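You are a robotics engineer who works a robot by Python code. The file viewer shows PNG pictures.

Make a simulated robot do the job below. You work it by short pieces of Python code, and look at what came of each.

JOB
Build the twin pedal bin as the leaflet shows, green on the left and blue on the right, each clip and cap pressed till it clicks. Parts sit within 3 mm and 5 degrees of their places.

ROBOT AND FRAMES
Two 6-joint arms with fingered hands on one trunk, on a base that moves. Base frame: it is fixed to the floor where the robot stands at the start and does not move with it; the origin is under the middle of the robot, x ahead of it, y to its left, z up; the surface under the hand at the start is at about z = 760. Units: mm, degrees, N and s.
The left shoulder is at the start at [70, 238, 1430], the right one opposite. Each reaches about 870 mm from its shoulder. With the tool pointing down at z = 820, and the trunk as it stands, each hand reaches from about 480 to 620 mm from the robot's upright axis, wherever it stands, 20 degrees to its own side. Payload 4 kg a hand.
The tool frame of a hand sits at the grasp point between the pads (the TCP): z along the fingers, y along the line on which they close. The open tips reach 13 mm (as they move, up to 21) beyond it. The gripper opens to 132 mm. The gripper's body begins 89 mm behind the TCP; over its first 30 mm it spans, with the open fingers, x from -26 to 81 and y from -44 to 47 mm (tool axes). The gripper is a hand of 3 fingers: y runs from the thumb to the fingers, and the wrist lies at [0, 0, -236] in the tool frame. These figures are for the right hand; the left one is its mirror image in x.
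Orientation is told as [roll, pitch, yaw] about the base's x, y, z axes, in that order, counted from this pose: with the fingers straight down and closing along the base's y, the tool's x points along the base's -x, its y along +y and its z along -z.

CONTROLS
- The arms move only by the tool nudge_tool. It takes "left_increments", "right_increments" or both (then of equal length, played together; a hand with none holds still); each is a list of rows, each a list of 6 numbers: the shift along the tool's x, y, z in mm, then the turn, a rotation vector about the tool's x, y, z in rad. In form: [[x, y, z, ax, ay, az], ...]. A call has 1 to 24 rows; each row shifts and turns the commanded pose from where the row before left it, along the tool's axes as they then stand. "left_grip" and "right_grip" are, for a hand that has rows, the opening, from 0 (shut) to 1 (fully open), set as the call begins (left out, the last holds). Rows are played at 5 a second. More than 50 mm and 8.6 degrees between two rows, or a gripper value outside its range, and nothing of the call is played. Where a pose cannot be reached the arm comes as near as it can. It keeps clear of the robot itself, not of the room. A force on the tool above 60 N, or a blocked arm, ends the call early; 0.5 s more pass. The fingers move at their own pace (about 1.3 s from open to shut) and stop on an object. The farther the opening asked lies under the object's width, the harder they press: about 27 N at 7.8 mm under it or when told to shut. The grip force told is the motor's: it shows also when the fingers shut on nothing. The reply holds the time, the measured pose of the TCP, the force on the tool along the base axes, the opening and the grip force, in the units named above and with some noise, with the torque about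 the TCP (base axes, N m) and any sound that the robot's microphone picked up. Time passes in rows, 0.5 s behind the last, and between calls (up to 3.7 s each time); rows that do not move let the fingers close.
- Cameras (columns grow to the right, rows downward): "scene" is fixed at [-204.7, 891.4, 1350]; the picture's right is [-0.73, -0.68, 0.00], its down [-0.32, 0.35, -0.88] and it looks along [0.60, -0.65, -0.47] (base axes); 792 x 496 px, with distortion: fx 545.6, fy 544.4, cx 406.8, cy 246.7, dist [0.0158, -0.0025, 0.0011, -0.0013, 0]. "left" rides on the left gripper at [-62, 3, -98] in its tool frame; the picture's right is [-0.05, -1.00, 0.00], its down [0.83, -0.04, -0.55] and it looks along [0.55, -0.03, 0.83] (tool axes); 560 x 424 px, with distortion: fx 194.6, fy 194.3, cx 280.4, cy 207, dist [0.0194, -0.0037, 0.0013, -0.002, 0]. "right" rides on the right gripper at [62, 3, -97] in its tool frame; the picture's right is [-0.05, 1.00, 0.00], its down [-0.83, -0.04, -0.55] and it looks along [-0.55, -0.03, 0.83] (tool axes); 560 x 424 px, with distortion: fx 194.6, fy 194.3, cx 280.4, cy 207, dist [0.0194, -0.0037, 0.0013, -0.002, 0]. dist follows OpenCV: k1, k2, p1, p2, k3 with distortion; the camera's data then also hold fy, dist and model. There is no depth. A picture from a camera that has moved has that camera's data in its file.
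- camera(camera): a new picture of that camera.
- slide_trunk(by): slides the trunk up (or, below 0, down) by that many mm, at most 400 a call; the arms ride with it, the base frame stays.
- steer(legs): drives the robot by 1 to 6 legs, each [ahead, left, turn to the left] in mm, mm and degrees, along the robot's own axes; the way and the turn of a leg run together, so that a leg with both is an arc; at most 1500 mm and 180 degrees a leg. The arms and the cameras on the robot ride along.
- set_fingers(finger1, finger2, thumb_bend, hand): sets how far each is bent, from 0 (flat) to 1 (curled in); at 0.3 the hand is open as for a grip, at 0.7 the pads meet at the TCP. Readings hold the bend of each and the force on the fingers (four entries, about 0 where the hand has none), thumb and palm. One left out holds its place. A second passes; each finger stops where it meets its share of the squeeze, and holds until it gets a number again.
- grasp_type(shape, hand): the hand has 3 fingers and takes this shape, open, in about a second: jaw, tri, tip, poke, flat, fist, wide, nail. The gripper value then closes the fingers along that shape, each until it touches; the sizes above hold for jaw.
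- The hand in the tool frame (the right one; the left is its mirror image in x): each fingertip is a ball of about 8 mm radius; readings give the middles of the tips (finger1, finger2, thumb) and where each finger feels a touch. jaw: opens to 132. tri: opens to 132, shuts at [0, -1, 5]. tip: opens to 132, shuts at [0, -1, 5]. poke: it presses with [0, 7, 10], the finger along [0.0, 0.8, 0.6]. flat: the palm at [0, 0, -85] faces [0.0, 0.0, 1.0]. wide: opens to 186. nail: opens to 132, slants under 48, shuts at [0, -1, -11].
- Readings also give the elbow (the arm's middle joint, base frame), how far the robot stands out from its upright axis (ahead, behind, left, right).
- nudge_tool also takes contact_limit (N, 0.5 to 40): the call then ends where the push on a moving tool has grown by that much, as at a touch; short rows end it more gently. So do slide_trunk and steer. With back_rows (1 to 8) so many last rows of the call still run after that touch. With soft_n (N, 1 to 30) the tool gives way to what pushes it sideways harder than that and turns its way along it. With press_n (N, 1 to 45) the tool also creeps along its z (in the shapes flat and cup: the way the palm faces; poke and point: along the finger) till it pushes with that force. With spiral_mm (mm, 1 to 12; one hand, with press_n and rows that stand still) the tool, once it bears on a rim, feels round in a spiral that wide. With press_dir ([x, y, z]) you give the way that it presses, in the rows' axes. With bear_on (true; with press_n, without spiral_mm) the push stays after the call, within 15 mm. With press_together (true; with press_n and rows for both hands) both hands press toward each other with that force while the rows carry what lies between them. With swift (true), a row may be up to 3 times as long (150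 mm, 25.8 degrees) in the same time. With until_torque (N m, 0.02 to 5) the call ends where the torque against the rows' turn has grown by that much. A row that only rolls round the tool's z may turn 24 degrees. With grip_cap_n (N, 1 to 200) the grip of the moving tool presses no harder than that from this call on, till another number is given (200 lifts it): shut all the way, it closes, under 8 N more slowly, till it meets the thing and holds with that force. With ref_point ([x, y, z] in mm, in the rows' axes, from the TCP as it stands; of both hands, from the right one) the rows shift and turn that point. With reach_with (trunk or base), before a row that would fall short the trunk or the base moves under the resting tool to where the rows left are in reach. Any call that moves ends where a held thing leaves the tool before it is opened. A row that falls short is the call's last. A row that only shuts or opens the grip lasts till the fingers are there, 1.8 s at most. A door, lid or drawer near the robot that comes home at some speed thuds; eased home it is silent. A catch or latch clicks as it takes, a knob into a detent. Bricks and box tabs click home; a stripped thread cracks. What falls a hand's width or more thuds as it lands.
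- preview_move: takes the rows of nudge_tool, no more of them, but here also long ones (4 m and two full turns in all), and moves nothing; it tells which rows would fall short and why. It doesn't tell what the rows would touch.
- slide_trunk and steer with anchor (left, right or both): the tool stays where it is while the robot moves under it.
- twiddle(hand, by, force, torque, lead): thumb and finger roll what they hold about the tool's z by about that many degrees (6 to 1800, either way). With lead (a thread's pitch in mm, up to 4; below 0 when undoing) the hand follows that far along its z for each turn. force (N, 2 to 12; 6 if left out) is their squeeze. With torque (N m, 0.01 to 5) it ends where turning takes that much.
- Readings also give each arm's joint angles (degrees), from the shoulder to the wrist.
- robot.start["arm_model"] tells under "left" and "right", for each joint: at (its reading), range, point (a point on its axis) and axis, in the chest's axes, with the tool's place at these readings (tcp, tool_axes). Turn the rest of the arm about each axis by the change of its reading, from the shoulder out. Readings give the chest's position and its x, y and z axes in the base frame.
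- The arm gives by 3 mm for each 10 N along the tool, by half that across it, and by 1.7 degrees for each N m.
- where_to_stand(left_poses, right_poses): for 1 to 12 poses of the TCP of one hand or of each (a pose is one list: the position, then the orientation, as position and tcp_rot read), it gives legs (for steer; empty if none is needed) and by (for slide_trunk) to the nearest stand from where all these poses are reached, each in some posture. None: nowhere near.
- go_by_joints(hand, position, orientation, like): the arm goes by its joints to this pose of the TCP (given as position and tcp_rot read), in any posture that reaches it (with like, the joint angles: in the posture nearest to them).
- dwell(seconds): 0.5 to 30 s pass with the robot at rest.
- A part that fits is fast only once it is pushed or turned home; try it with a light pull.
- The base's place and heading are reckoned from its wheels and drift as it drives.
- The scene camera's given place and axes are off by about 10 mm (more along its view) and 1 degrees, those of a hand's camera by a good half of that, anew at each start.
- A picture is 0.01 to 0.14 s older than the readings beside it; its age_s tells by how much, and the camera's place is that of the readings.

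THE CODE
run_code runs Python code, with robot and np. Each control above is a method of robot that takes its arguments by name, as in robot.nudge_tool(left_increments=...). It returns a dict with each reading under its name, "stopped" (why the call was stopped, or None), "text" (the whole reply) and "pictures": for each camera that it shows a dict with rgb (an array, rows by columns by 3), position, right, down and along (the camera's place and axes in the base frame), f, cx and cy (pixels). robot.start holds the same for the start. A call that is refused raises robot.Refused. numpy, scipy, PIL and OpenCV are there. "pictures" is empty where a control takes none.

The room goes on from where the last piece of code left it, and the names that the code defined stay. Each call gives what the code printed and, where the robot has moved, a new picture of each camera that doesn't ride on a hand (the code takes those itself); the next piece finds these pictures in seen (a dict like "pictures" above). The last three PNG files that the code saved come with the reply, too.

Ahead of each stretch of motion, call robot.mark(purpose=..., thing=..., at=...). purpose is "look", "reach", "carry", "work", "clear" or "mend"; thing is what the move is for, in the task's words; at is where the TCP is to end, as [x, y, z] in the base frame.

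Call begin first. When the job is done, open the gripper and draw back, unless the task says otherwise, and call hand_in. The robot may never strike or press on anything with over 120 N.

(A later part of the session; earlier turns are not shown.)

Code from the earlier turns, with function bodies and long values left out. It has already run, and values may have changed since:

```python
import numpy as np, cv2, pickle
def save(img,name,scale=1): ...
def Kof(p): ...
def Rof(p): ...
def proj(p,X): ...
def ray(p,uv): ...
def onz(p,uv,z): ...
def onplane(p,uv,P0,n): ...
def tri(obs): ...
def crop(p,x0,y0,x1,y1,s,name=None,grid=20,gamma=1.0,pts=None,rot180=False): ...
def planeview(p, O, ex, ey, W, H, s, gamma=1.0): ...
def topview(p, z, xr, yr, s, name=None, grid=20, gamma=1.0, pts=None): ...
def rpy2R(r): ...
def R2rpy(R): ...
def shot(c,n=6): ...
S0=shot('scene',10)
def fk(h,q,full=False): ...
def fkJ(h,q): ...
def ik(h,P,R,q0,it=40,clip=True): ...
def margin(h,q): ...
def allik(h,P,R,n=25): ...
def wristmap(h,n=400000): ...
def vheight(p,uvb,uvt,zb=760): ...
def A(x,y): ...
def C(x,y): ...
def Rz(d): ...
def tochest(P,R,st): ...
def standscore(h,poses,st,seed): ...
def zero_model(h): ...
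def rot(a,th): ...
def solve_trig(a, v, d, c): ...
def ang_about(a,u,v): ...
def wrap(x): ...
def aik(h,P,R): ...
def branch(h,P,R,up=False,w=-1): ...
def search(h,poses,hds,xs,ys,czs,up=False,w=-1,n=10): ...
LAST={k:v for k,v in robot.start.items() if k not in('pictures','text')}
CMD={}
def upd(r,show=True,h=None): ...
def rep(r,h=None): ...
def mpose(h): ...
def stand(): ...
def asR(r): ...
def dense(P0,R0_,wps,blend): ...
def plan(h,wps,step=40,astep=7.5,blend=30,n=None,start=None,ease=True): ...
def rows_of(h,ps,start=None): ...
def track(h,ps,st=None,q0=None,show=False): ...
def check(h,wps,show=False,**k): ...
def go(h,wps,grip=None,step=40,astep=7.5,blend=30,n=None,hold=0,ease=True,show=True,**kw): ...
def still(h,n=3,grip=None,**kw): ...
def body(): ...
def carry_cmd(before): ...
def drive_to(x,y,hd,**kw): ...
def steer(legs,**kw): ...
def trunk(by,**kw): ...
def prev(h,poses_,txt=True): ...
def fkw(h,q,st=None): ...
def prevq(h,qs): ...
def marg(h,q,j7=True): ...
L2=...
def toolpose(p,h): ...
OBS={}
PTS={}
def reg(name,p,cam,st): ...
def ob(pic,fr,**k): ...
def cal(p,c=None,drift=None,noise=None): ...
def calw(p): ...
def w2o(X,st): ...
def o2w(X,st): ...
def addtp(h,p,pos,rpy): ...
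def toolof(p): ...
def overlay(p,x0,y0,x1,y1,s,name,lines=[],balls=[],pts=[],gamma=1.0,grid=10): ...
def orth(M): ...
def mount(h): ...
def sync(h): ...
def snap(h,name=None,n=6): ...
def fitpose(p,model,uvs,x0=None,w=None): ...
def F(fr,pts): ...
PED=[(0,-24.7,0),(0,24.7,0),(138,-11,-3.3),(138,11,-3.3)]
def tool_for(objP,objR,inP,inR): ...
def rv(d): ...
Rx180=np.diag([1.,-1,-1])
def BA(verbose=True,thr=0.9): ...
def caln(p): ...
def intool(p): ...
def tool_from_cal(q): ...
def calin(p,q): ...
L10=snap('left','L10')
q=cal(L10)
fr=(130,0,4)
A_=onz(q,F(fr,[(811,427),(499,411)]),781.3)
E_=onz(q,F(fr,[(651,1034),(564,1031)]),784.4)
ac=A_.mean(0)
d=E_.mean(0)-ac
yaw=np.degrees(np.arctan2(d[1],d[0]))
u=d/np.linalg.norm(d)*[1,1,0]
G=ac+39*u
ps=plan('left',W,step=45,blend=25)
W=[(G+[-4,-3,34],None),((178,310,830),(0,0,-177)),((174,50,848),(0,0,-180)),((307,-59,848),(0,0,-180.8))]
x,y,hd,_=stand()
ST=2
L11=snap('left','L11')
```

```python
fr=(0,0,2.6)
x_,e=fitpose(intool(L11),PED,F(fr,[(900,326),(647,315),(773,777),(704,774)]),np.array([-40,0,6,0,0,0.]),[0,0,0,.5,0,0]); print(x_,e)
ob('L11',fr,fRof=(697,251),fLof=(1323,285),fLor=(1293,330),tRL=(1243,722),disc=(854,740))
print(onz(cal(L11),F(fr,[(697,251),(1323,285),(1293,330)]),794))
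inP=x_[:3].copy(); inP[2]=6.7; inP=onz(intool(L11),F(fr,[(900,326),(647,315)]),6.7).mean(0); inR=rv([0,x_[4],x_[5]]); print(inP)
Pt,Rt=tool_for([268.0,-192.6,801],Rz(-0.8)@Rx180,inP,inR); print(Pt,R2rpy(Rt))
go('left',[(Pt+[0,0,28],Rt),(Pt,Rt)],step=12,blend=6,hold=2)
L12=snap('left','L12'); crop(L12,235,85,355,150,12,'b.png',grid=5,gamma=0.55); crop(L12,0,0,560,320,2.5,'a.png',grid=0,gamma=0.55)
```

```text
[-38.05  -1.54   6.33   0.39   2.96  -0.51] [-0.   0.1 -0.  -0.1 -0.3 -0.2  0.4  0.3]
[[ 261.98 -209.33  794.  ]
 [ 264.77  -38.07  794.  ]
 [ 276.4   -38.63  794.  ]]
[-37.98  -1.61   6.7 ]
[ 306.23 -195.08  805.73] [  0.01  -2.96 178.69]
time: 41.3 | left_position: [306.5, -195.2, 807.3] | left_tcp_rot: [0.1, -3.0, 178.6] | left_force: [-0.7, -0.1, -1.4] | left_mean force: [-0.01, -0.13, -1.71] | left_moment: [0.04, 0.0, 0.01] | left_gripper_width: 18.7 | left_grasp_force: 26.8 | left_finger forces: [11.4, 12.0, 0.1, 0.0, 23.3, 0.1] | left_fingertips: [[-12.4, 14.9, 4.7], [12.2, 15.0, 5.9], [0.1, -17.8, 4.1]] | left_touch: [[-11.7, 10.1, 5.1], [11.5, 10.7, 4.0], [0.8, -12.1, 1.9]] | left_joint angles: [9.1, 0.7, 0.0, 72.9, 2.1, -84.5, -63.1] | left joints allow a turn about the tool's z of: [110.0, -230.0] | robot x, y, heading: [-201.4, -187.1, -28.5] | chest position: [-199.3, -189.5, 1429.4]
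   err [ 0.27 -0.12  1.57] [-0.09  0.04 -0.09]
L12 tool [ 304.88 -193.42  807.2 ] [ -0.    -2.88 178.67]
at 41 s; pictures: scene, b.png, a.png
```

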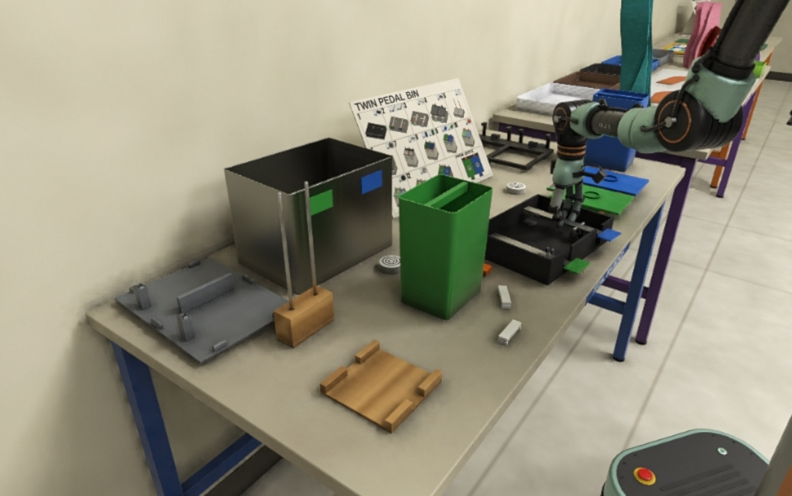

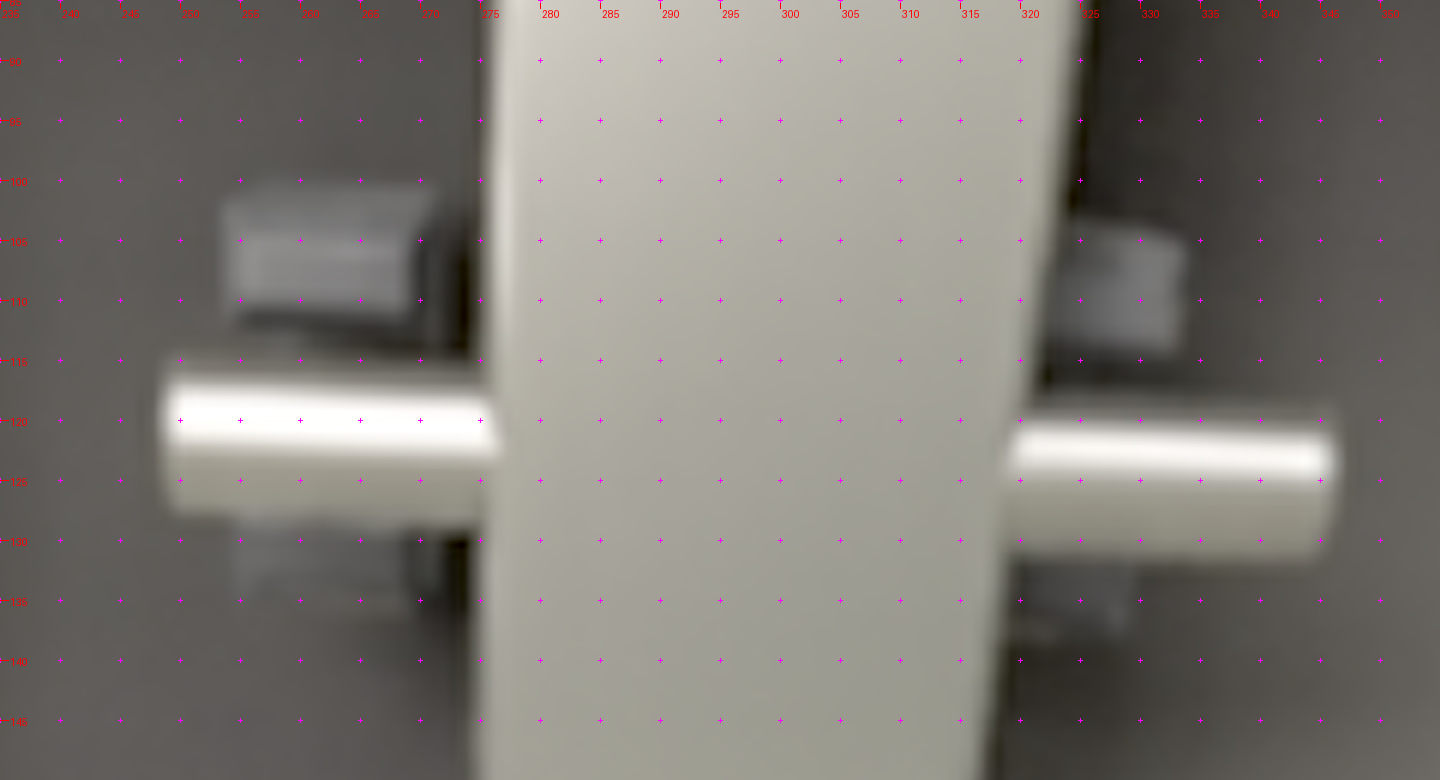

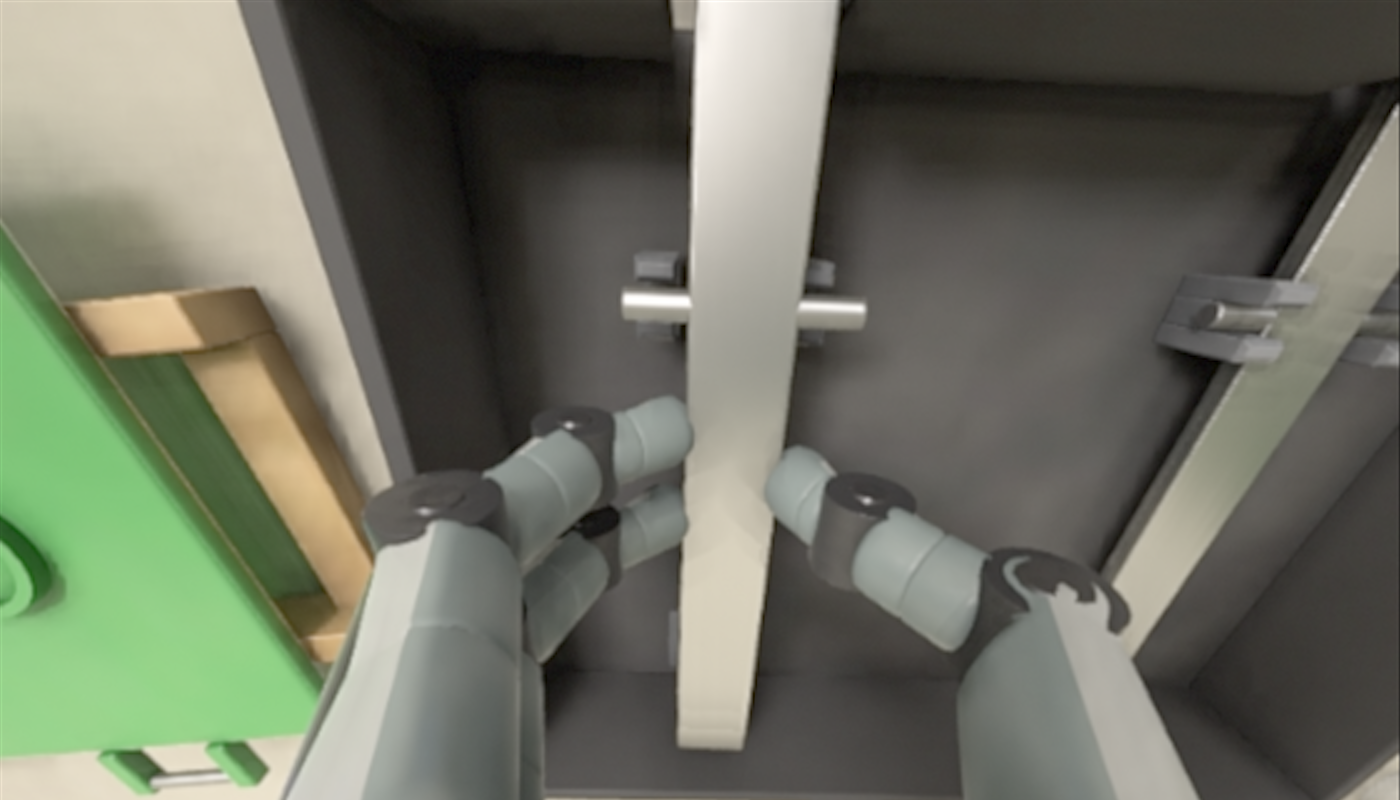

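```python
q=cal(L12); fr=(235,85,12)
pr=onz(q,F(fr,[(320,188),(320,605),(1120,222),(1070,640)]),794); print('prongs',pr)
py=onz(q,F(fr,[(223,260),(412,265),(1184,290)]),794); print('prong y',py)
P,R=toolof(L12); ax=P+R@inP
a=onz(q,F(fr,[(320,360),(320,521),(1120,397),(1100,561),(162,432),(1332,484)]),ax[2]); print(ax,a)
dx=pr[:,0].mean()-a[:4,0].mean(); dy=(py[0,1]+py[2,1])/2-a[4:,1].mean(); print(dx,dy,ax[2])
P,R=CMD['left']
if abs(dx)<2.5 and abs(dy)<3:
    r=go('left',[(P+[dx,dy,-3],None),(P+[dx,dy,781.5-ax[2]],None)],step=3,blend=0,ease=False,contact_limit=4)
    L13=snap('left','L13'); crop(L13,0,0,560,320,2.5,'a.png',grid=0,gamma=0.55)
```

```text
prongs [[ 257.42 -209.67  794.  ]
 [ 274.59 -210.11  794.  ]
 [ 257.78 -174.87  794.  ]
 [ 275.26 -174.55  794.  ]]
prong y [[ 260.31 -213.98  794.  ]
 [ 260.26 -205.72  794.  ]
 [ 260.34 -171.63  794.  ]]
[ 266.66 -190.92  802.42] [[ 263.31 -209.19  802.42]
 [ 269.56 -209.35  802.42]
 [ 263.83 -175.78  802.42]
 [ 270.3  -175.64  802.42]
 [ 266.24 -215.88  802.42]
 [ 266.98 -166.21  802.42]]
-0.48746712853790086 -1.7558162097583647 802.4202948576881
time: 43.2 | left_position: [307.1, -198.4, 786.8] | left_tcp_rot: [0.1, -2.8, 178.6] | left_force: [2.5, 0.8, 0.2] | left_moment: [-0.01, -0.02, 0.04] | left_gripper_width: 18.7 | left_grasp_force: 27.0 | left_finger forces: [11.6, 12.0, 0.1, 0.0, 24.1, 0.0] | left_fingertips: [[-12.4, 14.9, 4.7], [12.2, 15.0, 5.9], [0.1, -17.8, 4.1]] | left_touch: [[-12.6, 10.0, 5.2], [11.7, 10.1, 4.7], [0.3, -12.0, 2.6]] | left_joint angles: [10.2, 0.4, 0.0, 67.6, 1.8, -80.2, -63.2] | left joints allow a turn about the tool's z of: [110.0, -230.0] | robot x, y, heading: [-201.3, -187.0, -28.5] | chest position: [-199.1, -189.6, 1429.4]
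   err [ 2.71 -3.22  0.52] [-0.1  -0.08 -0.07]
L13 tool [ 305.47 -197.01  785.61] [  0.12  -2.77 178.6 ]
at 43 s; pictures: scene, a.png
```

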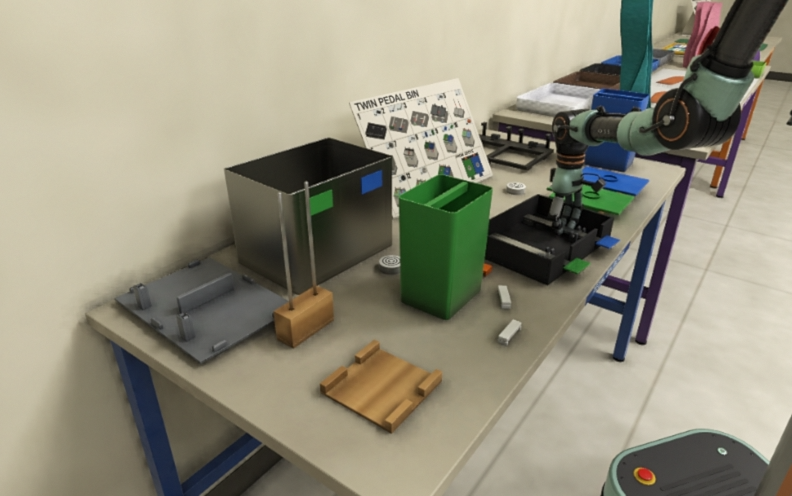

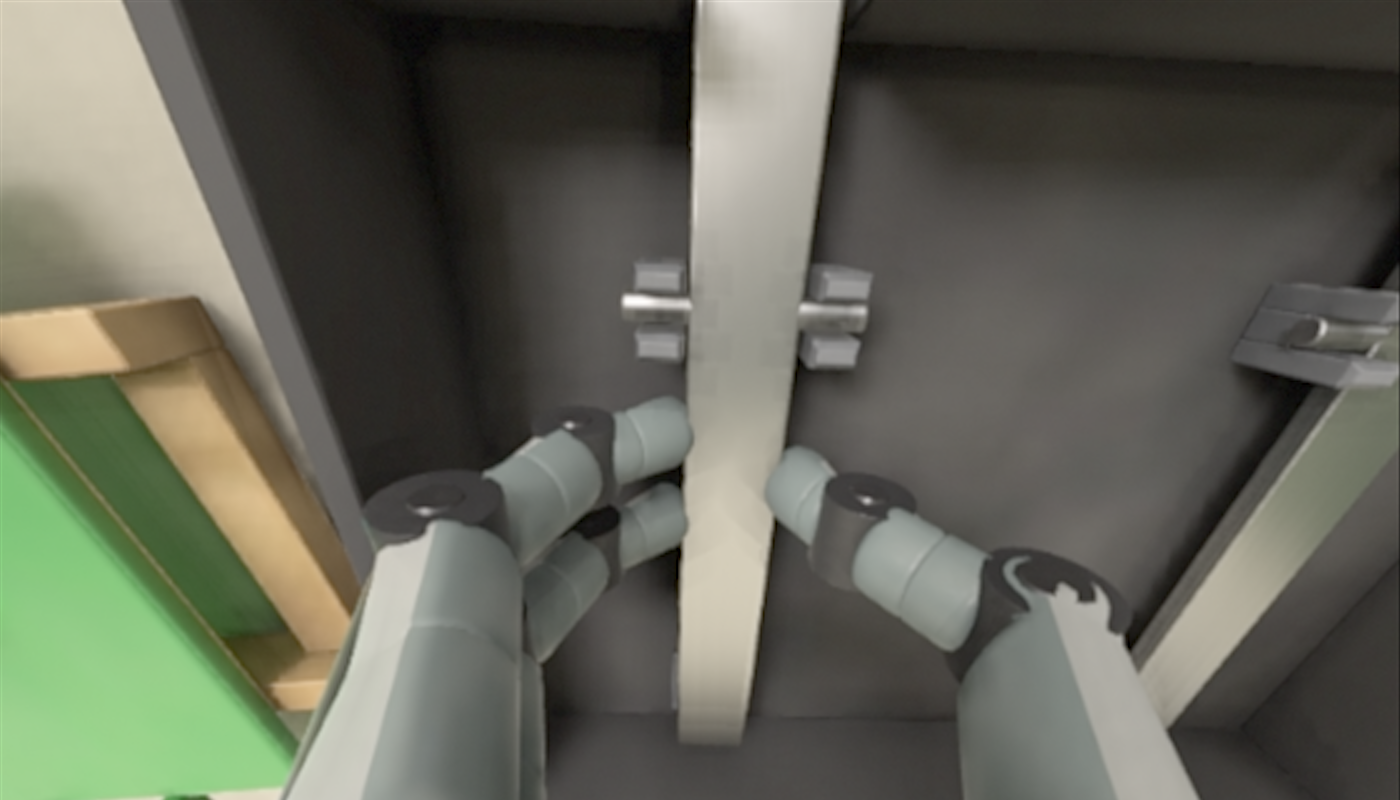

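```python
P,R=CMD['left']
go('left',[(P+[0.3,1.0,0],None)],n=1,show=False)
robot.mark(purpose='clear',thing='blue pedal',at=[300,-190,845])
still('left',2,grip=36)
go('left',[(P+[0,1,35],None),((298,-180,846),(0,0,180))],step=25,blend=12,show=False)
L14=snap('left','L14'); crop(L14,0,0,560,320,2.5,'a.png',grid=0,gamma=0.55)
c1=np.mean([w2o(PTS[n],1) for n in ['c1a','c1b','c1c','c1d']],0); print(c1)
Rc1=rpy2R([0,0,-139.3])@rv([0,6,0])
robot.mark(purpose='reach',thing='white clip',at=[258,121,774])
W=[((252,20,846),(0,0,-160)),(np.array([c1[0],c1[1],774])-Rc1[:,2]*48,Rc1)]
ps=plan('left',W,step=46,blend=40); print(len(ps),track('left',ps),ps[-1][0]-236*ps[-1][1][:,2])
```

```text
time: 45.0 | left_position: [305.3, -195.5, 784.7] | left_tcp_rot: [-0.1, -3.0, 178.6] | left_force: [0.4, 0.0, 0.6] | left_mean force: [0.74, -0.3, 0.27] | left_moment: [-0.01, 0.0, 0.0] | left_gripper_width: 34.7 | left_grasp_force: 0.1 | left_finger forces: [0.1, 0.1, 0.0, 0.1, 0.1, 0.0] | left_fingertips: [[-11.4, 26.1, 4.8], [12.1, 26.2, 5.2], [-0.2, -26.5, 4.4]] | left_joint angles: [10.3, 0.6, 0.0, 67.3, 2.0, -80.1, -63.2] | left joints allow a turn about the tool's z of: [110.0, -230.0] | robot x, y, heading: [-201.4, -187.0, -28.5] | chest position: [-199.7, -189.6, 1429.4]
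L14 tool [ 297.43 -179.71  845.17] [ -0.16  -0.68 179.92]
[257.62 120.77 774.95]
9 (np.float64(24.3), np.float64(7.6), array([-32.,  45.,   0.,  96.,  36., -61., -13.])) [ 235.11  101.41 1056.44]
at 46 s; pictures: scene, a.png
```

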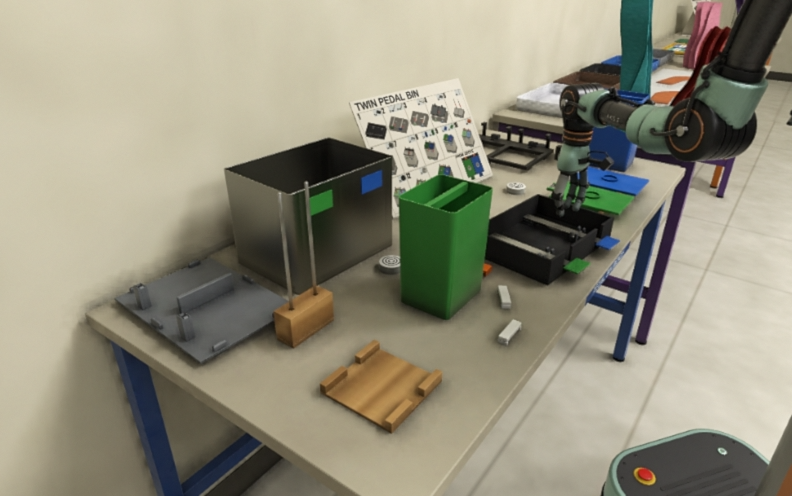

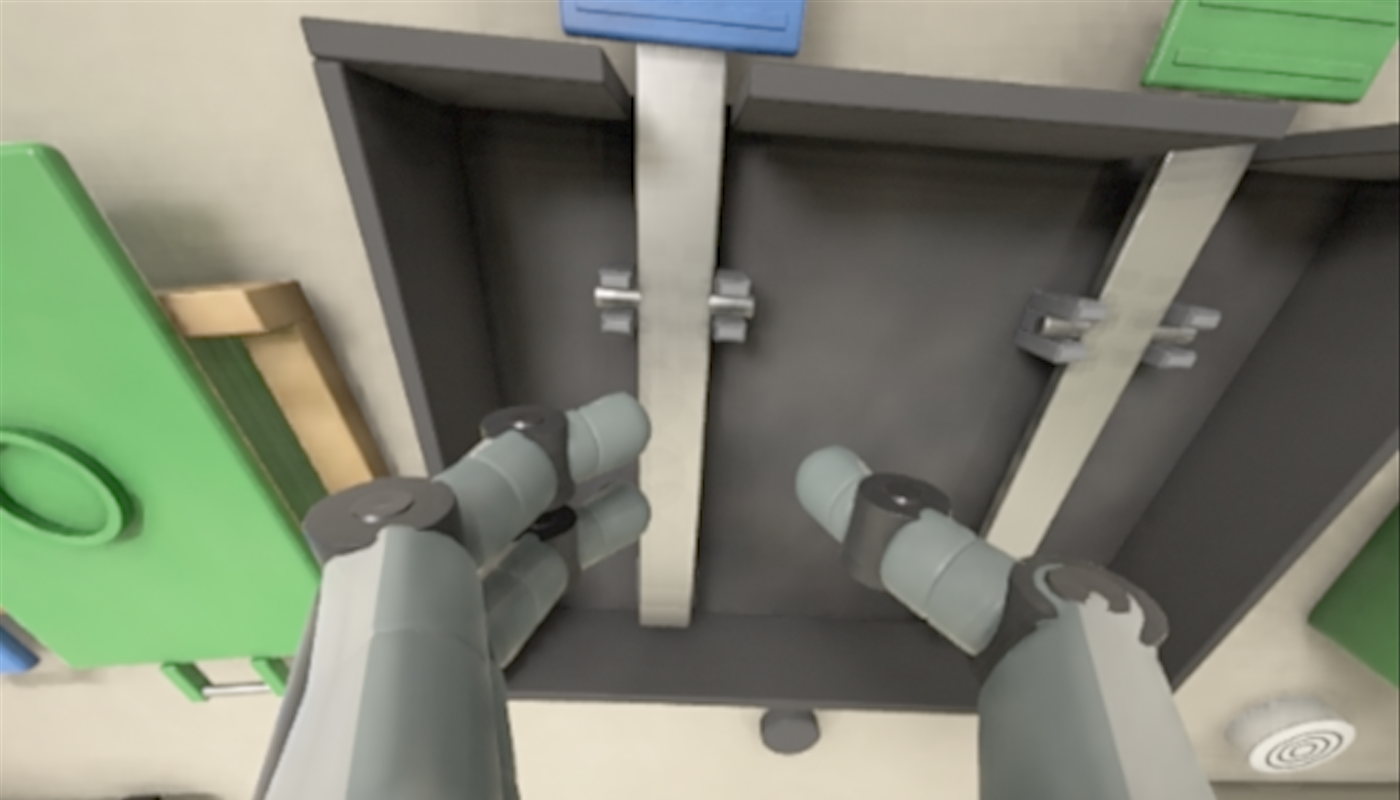

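```python
def snap(h,name=None,n=6,resync=False):
    p=shot(h,n); p['cam']=h; p['st']=ST
    if h!='scene':
        p['tips']=np.array(LAST[h+'_fingertips']); T=toolof(p); p['cmd']=CMD[h]
        print(name,'tool',T[0],R2rpy(T[1]),'minus cmd',T[0]-CMD[h][0])
        if resync:
            M=mpose(h); CMD[h]=((T[0]+M[0])/2,orth(T[1]+M[1]))
    if name: reg(name,p,h,ST if h!='scene' else 0)
    return p
CMD['left']=(np.array([298,-180,846.]),rpy2R([0,0,180]))
go('left',W,step=46,blend=40,grip=80,hold=2)
L15=snap('left','L15'); crop(L15,0,0,560,424,2.5,'a.png',grid=0); crop(L15,220,115,360,200,10,'b.png',grid=5,gamma=1.5)
```

```text
time: 49.6 | left_position: [253.0, 117.3, 821.0] | left_tcp_rot: [-0.5, 6.0, -139.2] | left_force: [0.3, 0.0, -1.1] | left_mean force: [0.31, 0.11, 0.23] | left_moment: [-0.04, 0.01, 0.0] | left_gripper_width: 80.0 | left_grasp_force: 0.1 | left_finger forces: [0.0, 0.1, 0.0, 0.0, 0.0, 0.0] | left_fingertips: [[-12.1, 48.1, 4.9], [12.3, 48.0, 5.6], [0.0, -48.6, 4.9]] | left_joint angles: [-32.3, 45.6, 0.0, 96.5, 36.4, -61.3, -12.2] | left joints allow a turn about the tool's z of: [160.0, -180.0] | robot x, y, heading: [-201.4, -187.0, -28.5] | chest position: [-199.8, -188.4, 1429.2]
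   err [-0.82 -0.2  -0.74] [0.38 0.32 0.15]
L15 tool [253.38 119.03 821.9 ] [  -0.6     5.95 -139.16] minus cmd [-0.43  1.53  0.17]
at 50 s; pictures: scene, a.png, b.png
```

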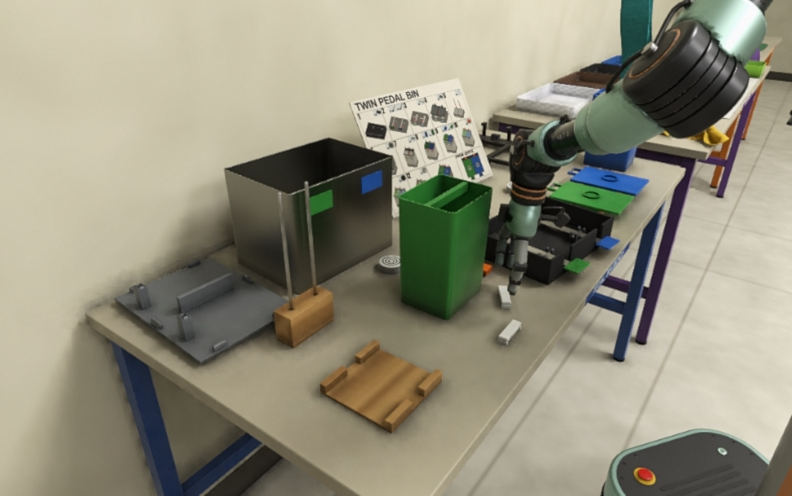

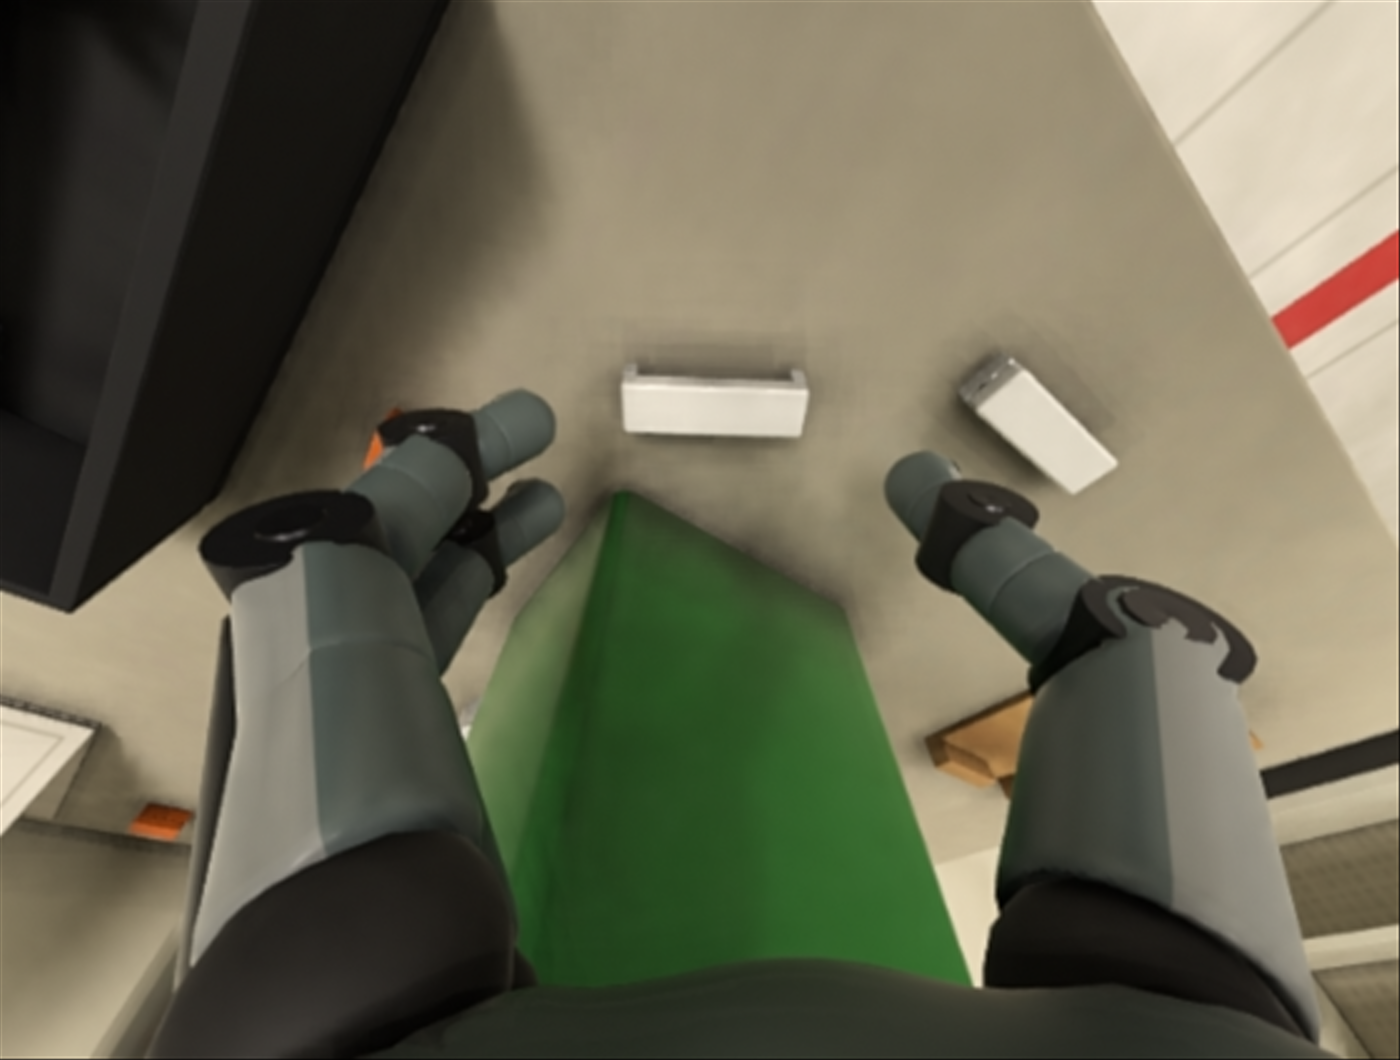

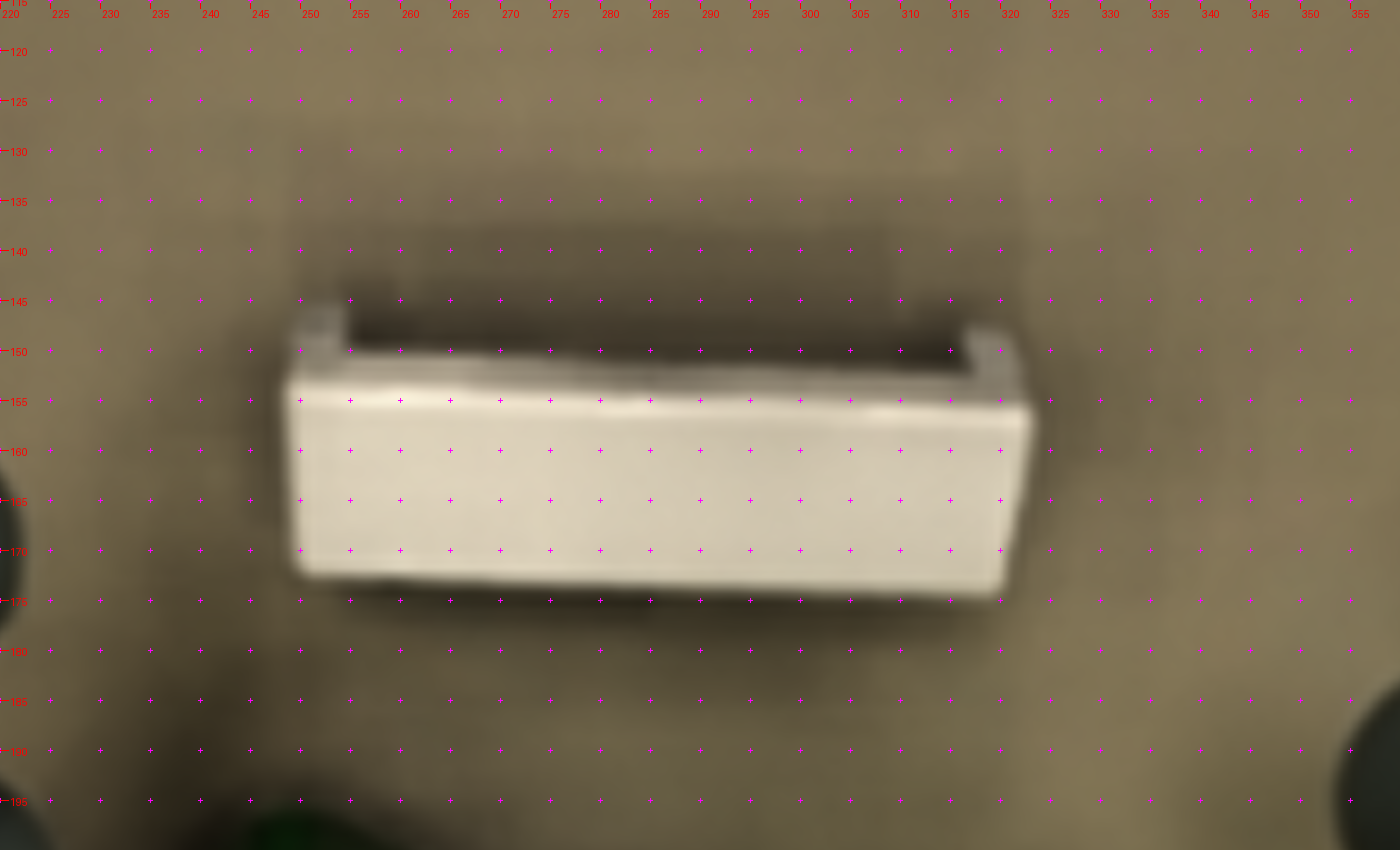

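```python
q=cal(L15); fr=(220,115,10)
top=onz(q,F(fr,[(285,383),(1035,408),(1002,598),(297,575)]),775); print(top,top.mean(0),np.linalg.norm(top[0]-top[1]),np.linalg.norm(top[1]-top[2]))
d=(top[1]+top[2]-top[0]-top[3]); yaw1=np.degrees(np.arctan2(d[1],d[0])); print(yaw1)
n=np.array([-d[1],d[0],0]);n/=np.linalg.norm(n)
print(onplane(q,F(fr,[(295,303),(348,303),(965,328),(1015,330),(350,350),(970,373)]),top[0],n))
print(tri([(calw(L15),F(fr,[(285,383)])[0]),(calw(L2),OBS['c1b']['L2']),(cal(S0),OBS['c1b']['S0'])]))
top2=onz(q,F((0,0,2.5),[(975,408),(1024,368),(1118,463),(1074,494)]),775); print(top2,top2.mean(0))
crop(L15,370,130,460,210,12,'b.png',grid=5,gamma=1.5)
```

```text
[[270.19  94.84 775.  ]
 [232.23 137.68 775.  ]
 [244.5  148.95 775.  ]
 [282.62 105.67 775.  ]] [257.38 121.79 775.  ] 57.23953143061976 16.666165502696536
131.46286089707323
[[270.81  94.14 759.75]
 [267.99  97.34 759.33]
 [234.33 135.43 759.87]
 [231.58 138.55 759.92]
 [267.33  98.08 768.57]
 [234.97 134.71 768.76]]
(array([269.08,  94.13, 775.33]), [1.0, 0.8, 0.2])
[[200.02 180.75 775.  ]
 [183.83 178.89 775.  ]
 [176.23 235.94 775.  ]
 [191.64 238.96 775.  ]] [187.93 208.63 775.  ]
at 50 s; pictures: b.png
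```

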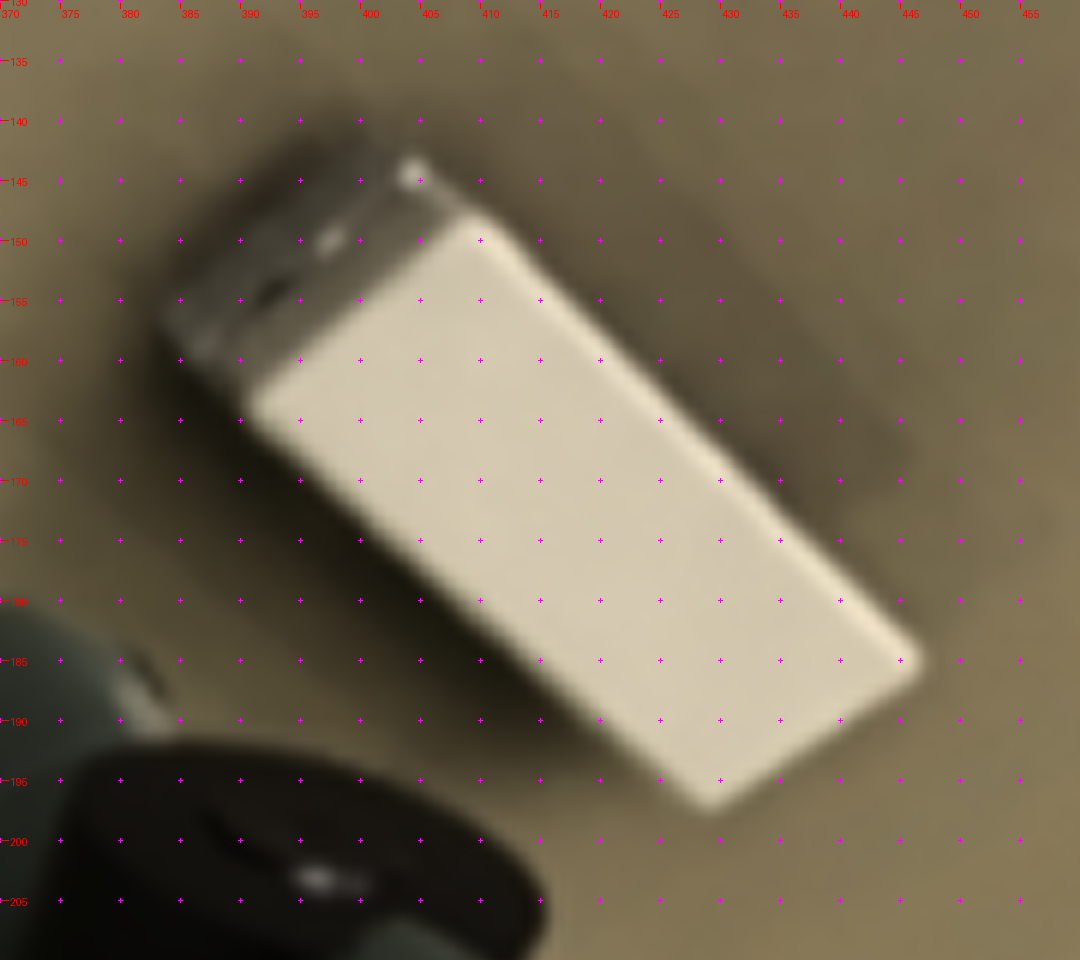

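```python
off=np.array(CMD['left'][0])-toolof(L15)[0]
Rc1=rpy2R([0,0,yaw1+90])@rv([0,6,0])
G=np.array([257.4,121.8,771.6])-Rc1[:,2]*5+off*[1,1,0]
go('left',[(G-Rc1[:,2]*12,Rc1),(G,Rc1)],step=14,blend=5,hold=1,grip=74)
L16=snap('left','L16'); crop(L16,180,140,400,260,6,'a.png',grid=10)
print(onz(intool(L16),F((0,0,1),[(280,200)]),1.5))
```

```text
time: 51.4 | left_position: [256.0, 118.0, 776.1] | left_tcp_rot: [-0.1, 5.8, -138.7] | left_force: [-0.9, -0.2, 0.0] | left_moment: [0.02, 0.0, -0.01] | left_gripper_width: 74.4 | left_grasp_force: 0.0 | left_finger forces: [0.1, 0.0, 0.0, 0.0, 0.0, 0.0] | left_fingertips: [[-11.8, 45.4, 5.6], [12.1, 44.8, 4.7], [-0.3, -45.8, 4.8]] | left_joint angles: [-26.1, 37.5, 0.0, 85.7, 32.5, -58.3, -19.8] | left joints allow a turn about the tool's z of: [150.0, -190.0] | robot x, y, heading: [-201.4, -187.1, -28.5] | chest position: [-199.9, -188.4, 1429.2]
   err [-1.44 -1.92 -0.47] [-0.06  0.22 -0.15]
L16 tool [254.95 118.5  775.89] [  -0.11    5.73 -138.68] minus cmd [-2.49 -1.42 -0.68]
[5.03 5.42 1.5 ]
at 51 s; pictures: scene, a.png
```

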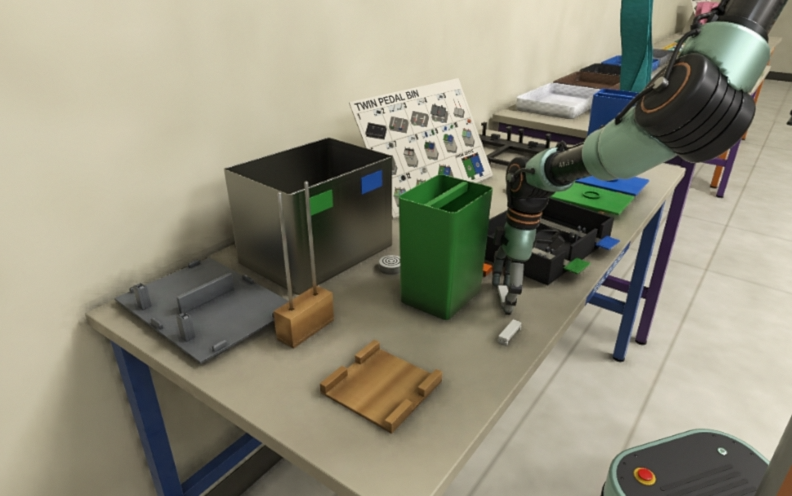

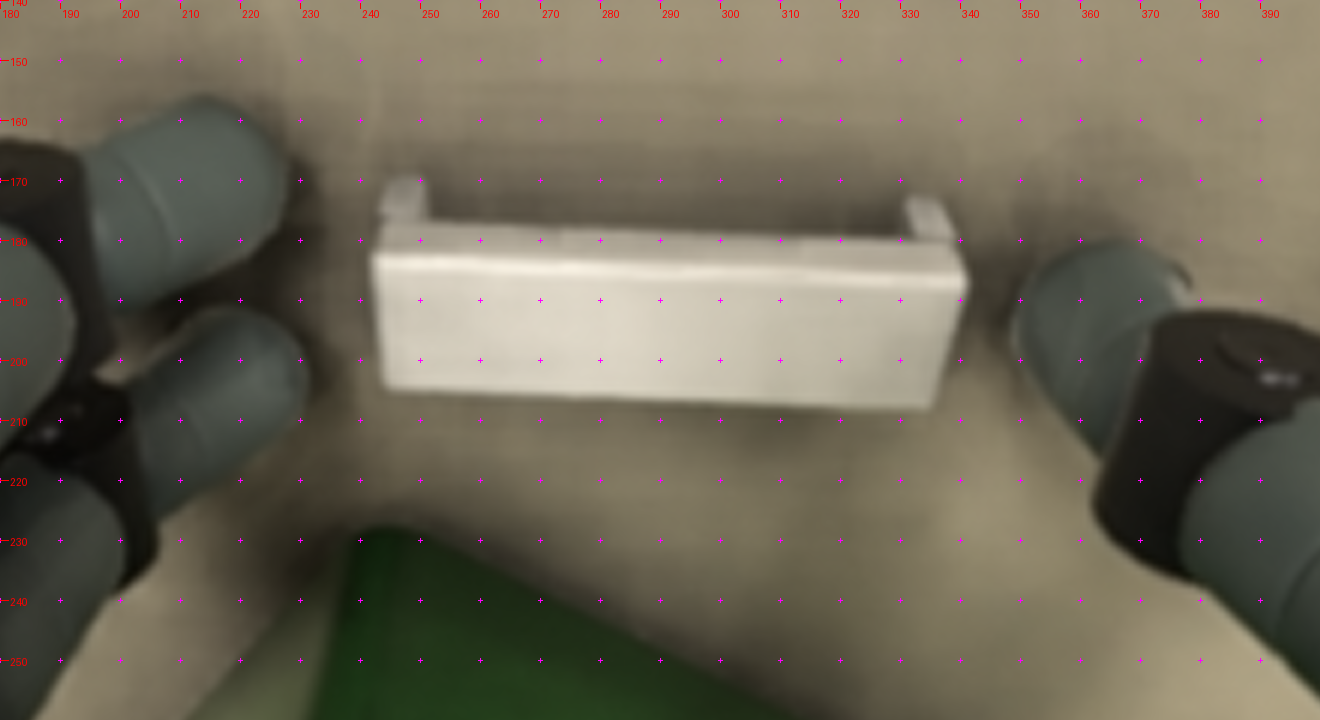

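```python
q=cal(L16); fr=(180,140,6)
top=onz(q,F(fr,[(371,258),(970,280),(931,409),(386,386)]),775); c=top.mean(0); P,R=toolof(L16); print(np.linalg.norm(top[0]-top[1]),R.T@(c-[0,0,3.4]-P))
d=c-[0,0,3.4]-(P+R[:,2]*5); d[2]=0; print(d)
P,R=CMD['left']
go('left',[(P+d,None)],n=1,show=False)
still('left',5,grip=0)
robot.mark(purpose='carry',thing='white clip',at=[270,-54,802])
P,R=CMD['left']
go('left',[(P-R[:,2]*45,None)],step=22,hold=1)
L17=snap('left','L17'); crop(L17,180,140,400,260,6,'a.png',grid=10)
```

```text
57.239775574923996 [ 1.3  -1.06  4.44]
[0.23 1.62 0.  ]
time: 54.0 | left_position: [256.6, 120.7, 777.8] | left_tcp_rot: [0.0, 5.8, -138.6] | left_force: [0.6, -0.3, 1.9] | left_mean force: [0.35, 0.15, 0.34] | left_moment: [-0.07, -0.04, 0.06] | left_gripper_width: 44.0 | left_grasp_force: 27.2 | left_finger forces: [22.1, 4.8, 0.1, 0.0, 22.0, 0.0] | left_fingertips: [[-12.1, 37.6, 6.2], [11.3, 16.2, 2.8], [0.3, -29.0, 3.1]] | left_touch: [[-11.2, 34.1, 4.8], [6.2, 18.3, 1.0], [-0.5, -22.8, 3.8]] | left_joint angles: [-26.3, 37.8, 0.0, 85.7, 33.0, -58.1, -19.8] | left joints allow a turn about the tool's z of: [150.0, -190.0] | robot x, y, heading: [-201.4, -187.0, -28.5] | chest position: [-199.9, -188.4, 1429.2]
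time: 55.4 | left_position: [252.5, 117.5, 821.8] | left_tcp_rot: [-0.1, 5.8, -138.7] | left_force: [0.0, 0.2, 0.2] | left_moment: [0.02, 0.04, 0.0] | left_gripper_width: 43.9 | left_grasp_force: 26.8 | left_finger forces: [22.3, 4.4, 0.1, 0.0, 22.0, 0.1] | left_fingertips: [[-12.1, 37.6, 6.2], [11.8, 17.2, 3.9], [0.3, -29.0, 3.1]] | left_touch: [[-11.3, 34.0, 4.3], [6.0, 18.1, 0.6], [0.1, -22.9, 3.3]] | left_joint angles: [-32.7, 45.6, 0.0, 96.6, 36.4, -60.8, -11.6] | left joints allow a turn about the tool's z of: [160.0, -180.0] | robot x, y, heading: [-201.4, -187.1, -28.5] | chest position: [-199.8, -188.3, 1429.2]
   err [-1.65 -0.92  0.47] [-0.06  0.22 -0.15]
L17 tool [251.45 118.36 821.79] [  -0.2     5.89 -138.58] minus cmd [-2.7  -0.06  0.47]
at 55 s; pictures: scene, a.png
```

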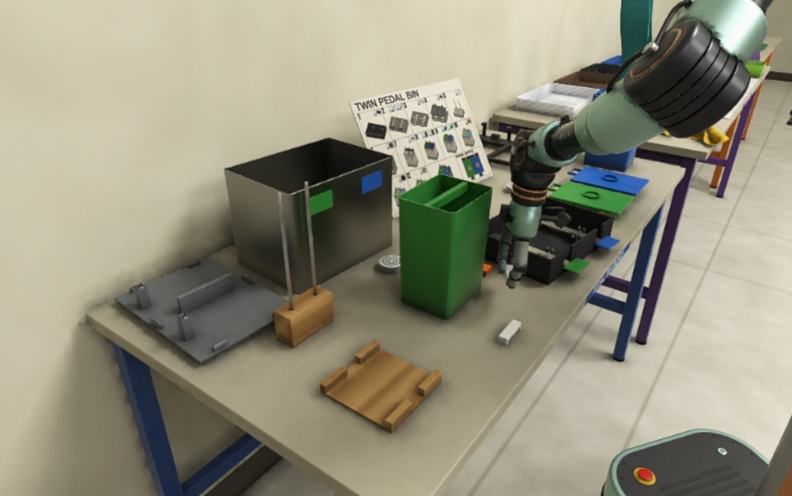

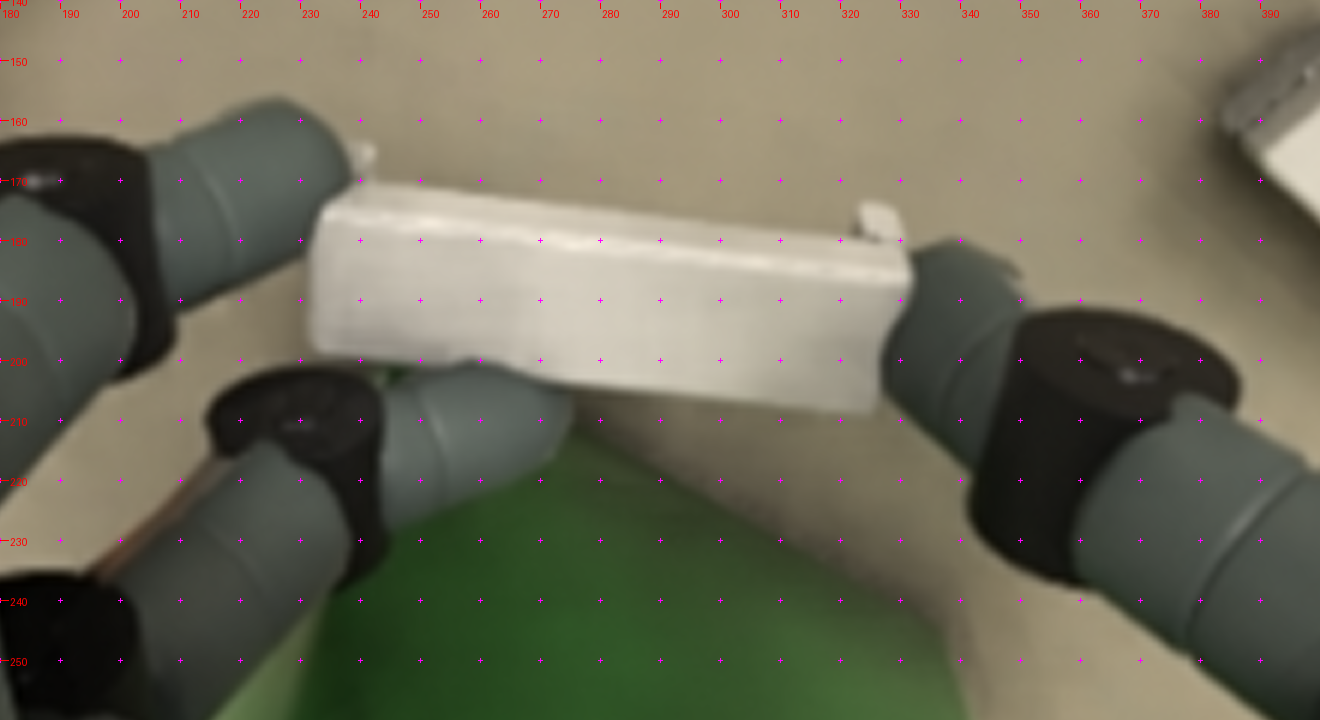

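```python
CLIP=[(-8.35,28.6,0),(-8.35,-28.6,0),(8.35,-28.6,0),(8.35,28.6,0),(-8.35,25.0,15.3),(-8.35,-25.0,15.3),(-8.35,-29.2,15.3)]
fr=(180,140,6)
print(fitpose(intool(L16),CLIP,F(fr,[(371,258),(970,280),(931,409),(386,386),(424,177),(903,196),(942,198)]),np.array([0,0,1,0,-6,0.])))
x_,e=fitpose(intool(L17),CLIP,F(fr,[(321,206),(912,276),(875,413),(312,352),(376,143),(857,201),(896,205)]),np.array([0,0,1,0,-6,0.])); print(x_,e)
inP=x_[:3]; inR=rv(x_[3:])
Pt,Rt=tool_for([270.2,-55,826],Rz(-0.8)@Rx180,inP,inR); print(Pt,R2rpy(Rt))
```

```text
(array([ 2.  , -0.96,  1.38,  0.31, -7.74, -0.43]), array([-0.1, -0.2, -0.1,  0.1, -0.2,  0.2, -0.2,  0.7,  0.7, -0.3, -0.1, -0.2,  0. , -0.3]))
[-0.58  4.7   0.73  0.53 -2.33  4.43] [-1.1 -0.2  0.9  0.  -0.5  0.3  0.9  0.3  0.7 -0.2 -0.4 -0.1 -0.5 -0. ]
[270.45 -50.27 826.7 ] [   0.62    2.31 -176.35]
at 55 s; pictures: none, as the robot has not moved
```

```python
inR=rv([0.4,-3.5,4.4])
Pt,Rt=tool_for([270.2,-55,820],Rz(-0.8)@Rx180,inP,inR); print(Pt,R2rpy(Rt))
go('left',[((245,80,846),None),(Pt+[0,5,26],Rt),(Pt,Rt)],step=35,blend=18,hold=2)
L18=snap('left','L18'); crop(L18,180,120,400,260,6,'a.png',grid=10,gamma=0.6)
```

```text
[270.44 -50.27 820.72] [   0.53    3.48 -176.38]
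time: 58.4 | left_position: [269.7, -50.7, 820.0] | left_tcp_rot: [0.4, 3.1, -176.5] | left_force: [0.0, 0.0, -0.8] | left_mean force: [-0.06, 0.03, -0.2] | left_moment: [0.01, 0.0, 0.02] | left_gripper_width: 43.9 | left_grasp_force: 27.1 | left_finger forces: [23.0, 3.6, 0.0, 0.0, 21.5, 0.0] | left_fingertips: [[-11.1, 38.1, 4.5], [12.3, 18.0, 3.0], [0.3, -29.0, 3.1]] | left_touch: [[-10.9, 35.2, 4.7], [6.4, 18.7, 0.8], [0.8, -22.7, 3.6]] | left_joint angles: [-13.8, 19.1, 0.0, 96.5, 17.4, -79.5, -55.5] | left joints allow a turn about the tool's z of: [110.0, -220.0] | robot x, y, heading: [-201.4, -187.1, -28.5] | chest position: [-199.6, -189.3, 1428.4]
   err [-0.74 -0.43 -0.72] [ 0.11  0.39 -0.11]
L18 tool [268.97 -50.01 819.88] [   0.39    3.01 -176.54] minus cmd [-1.46  0.26 -0.84]
at 58 s; pictures: scene, a.png
```

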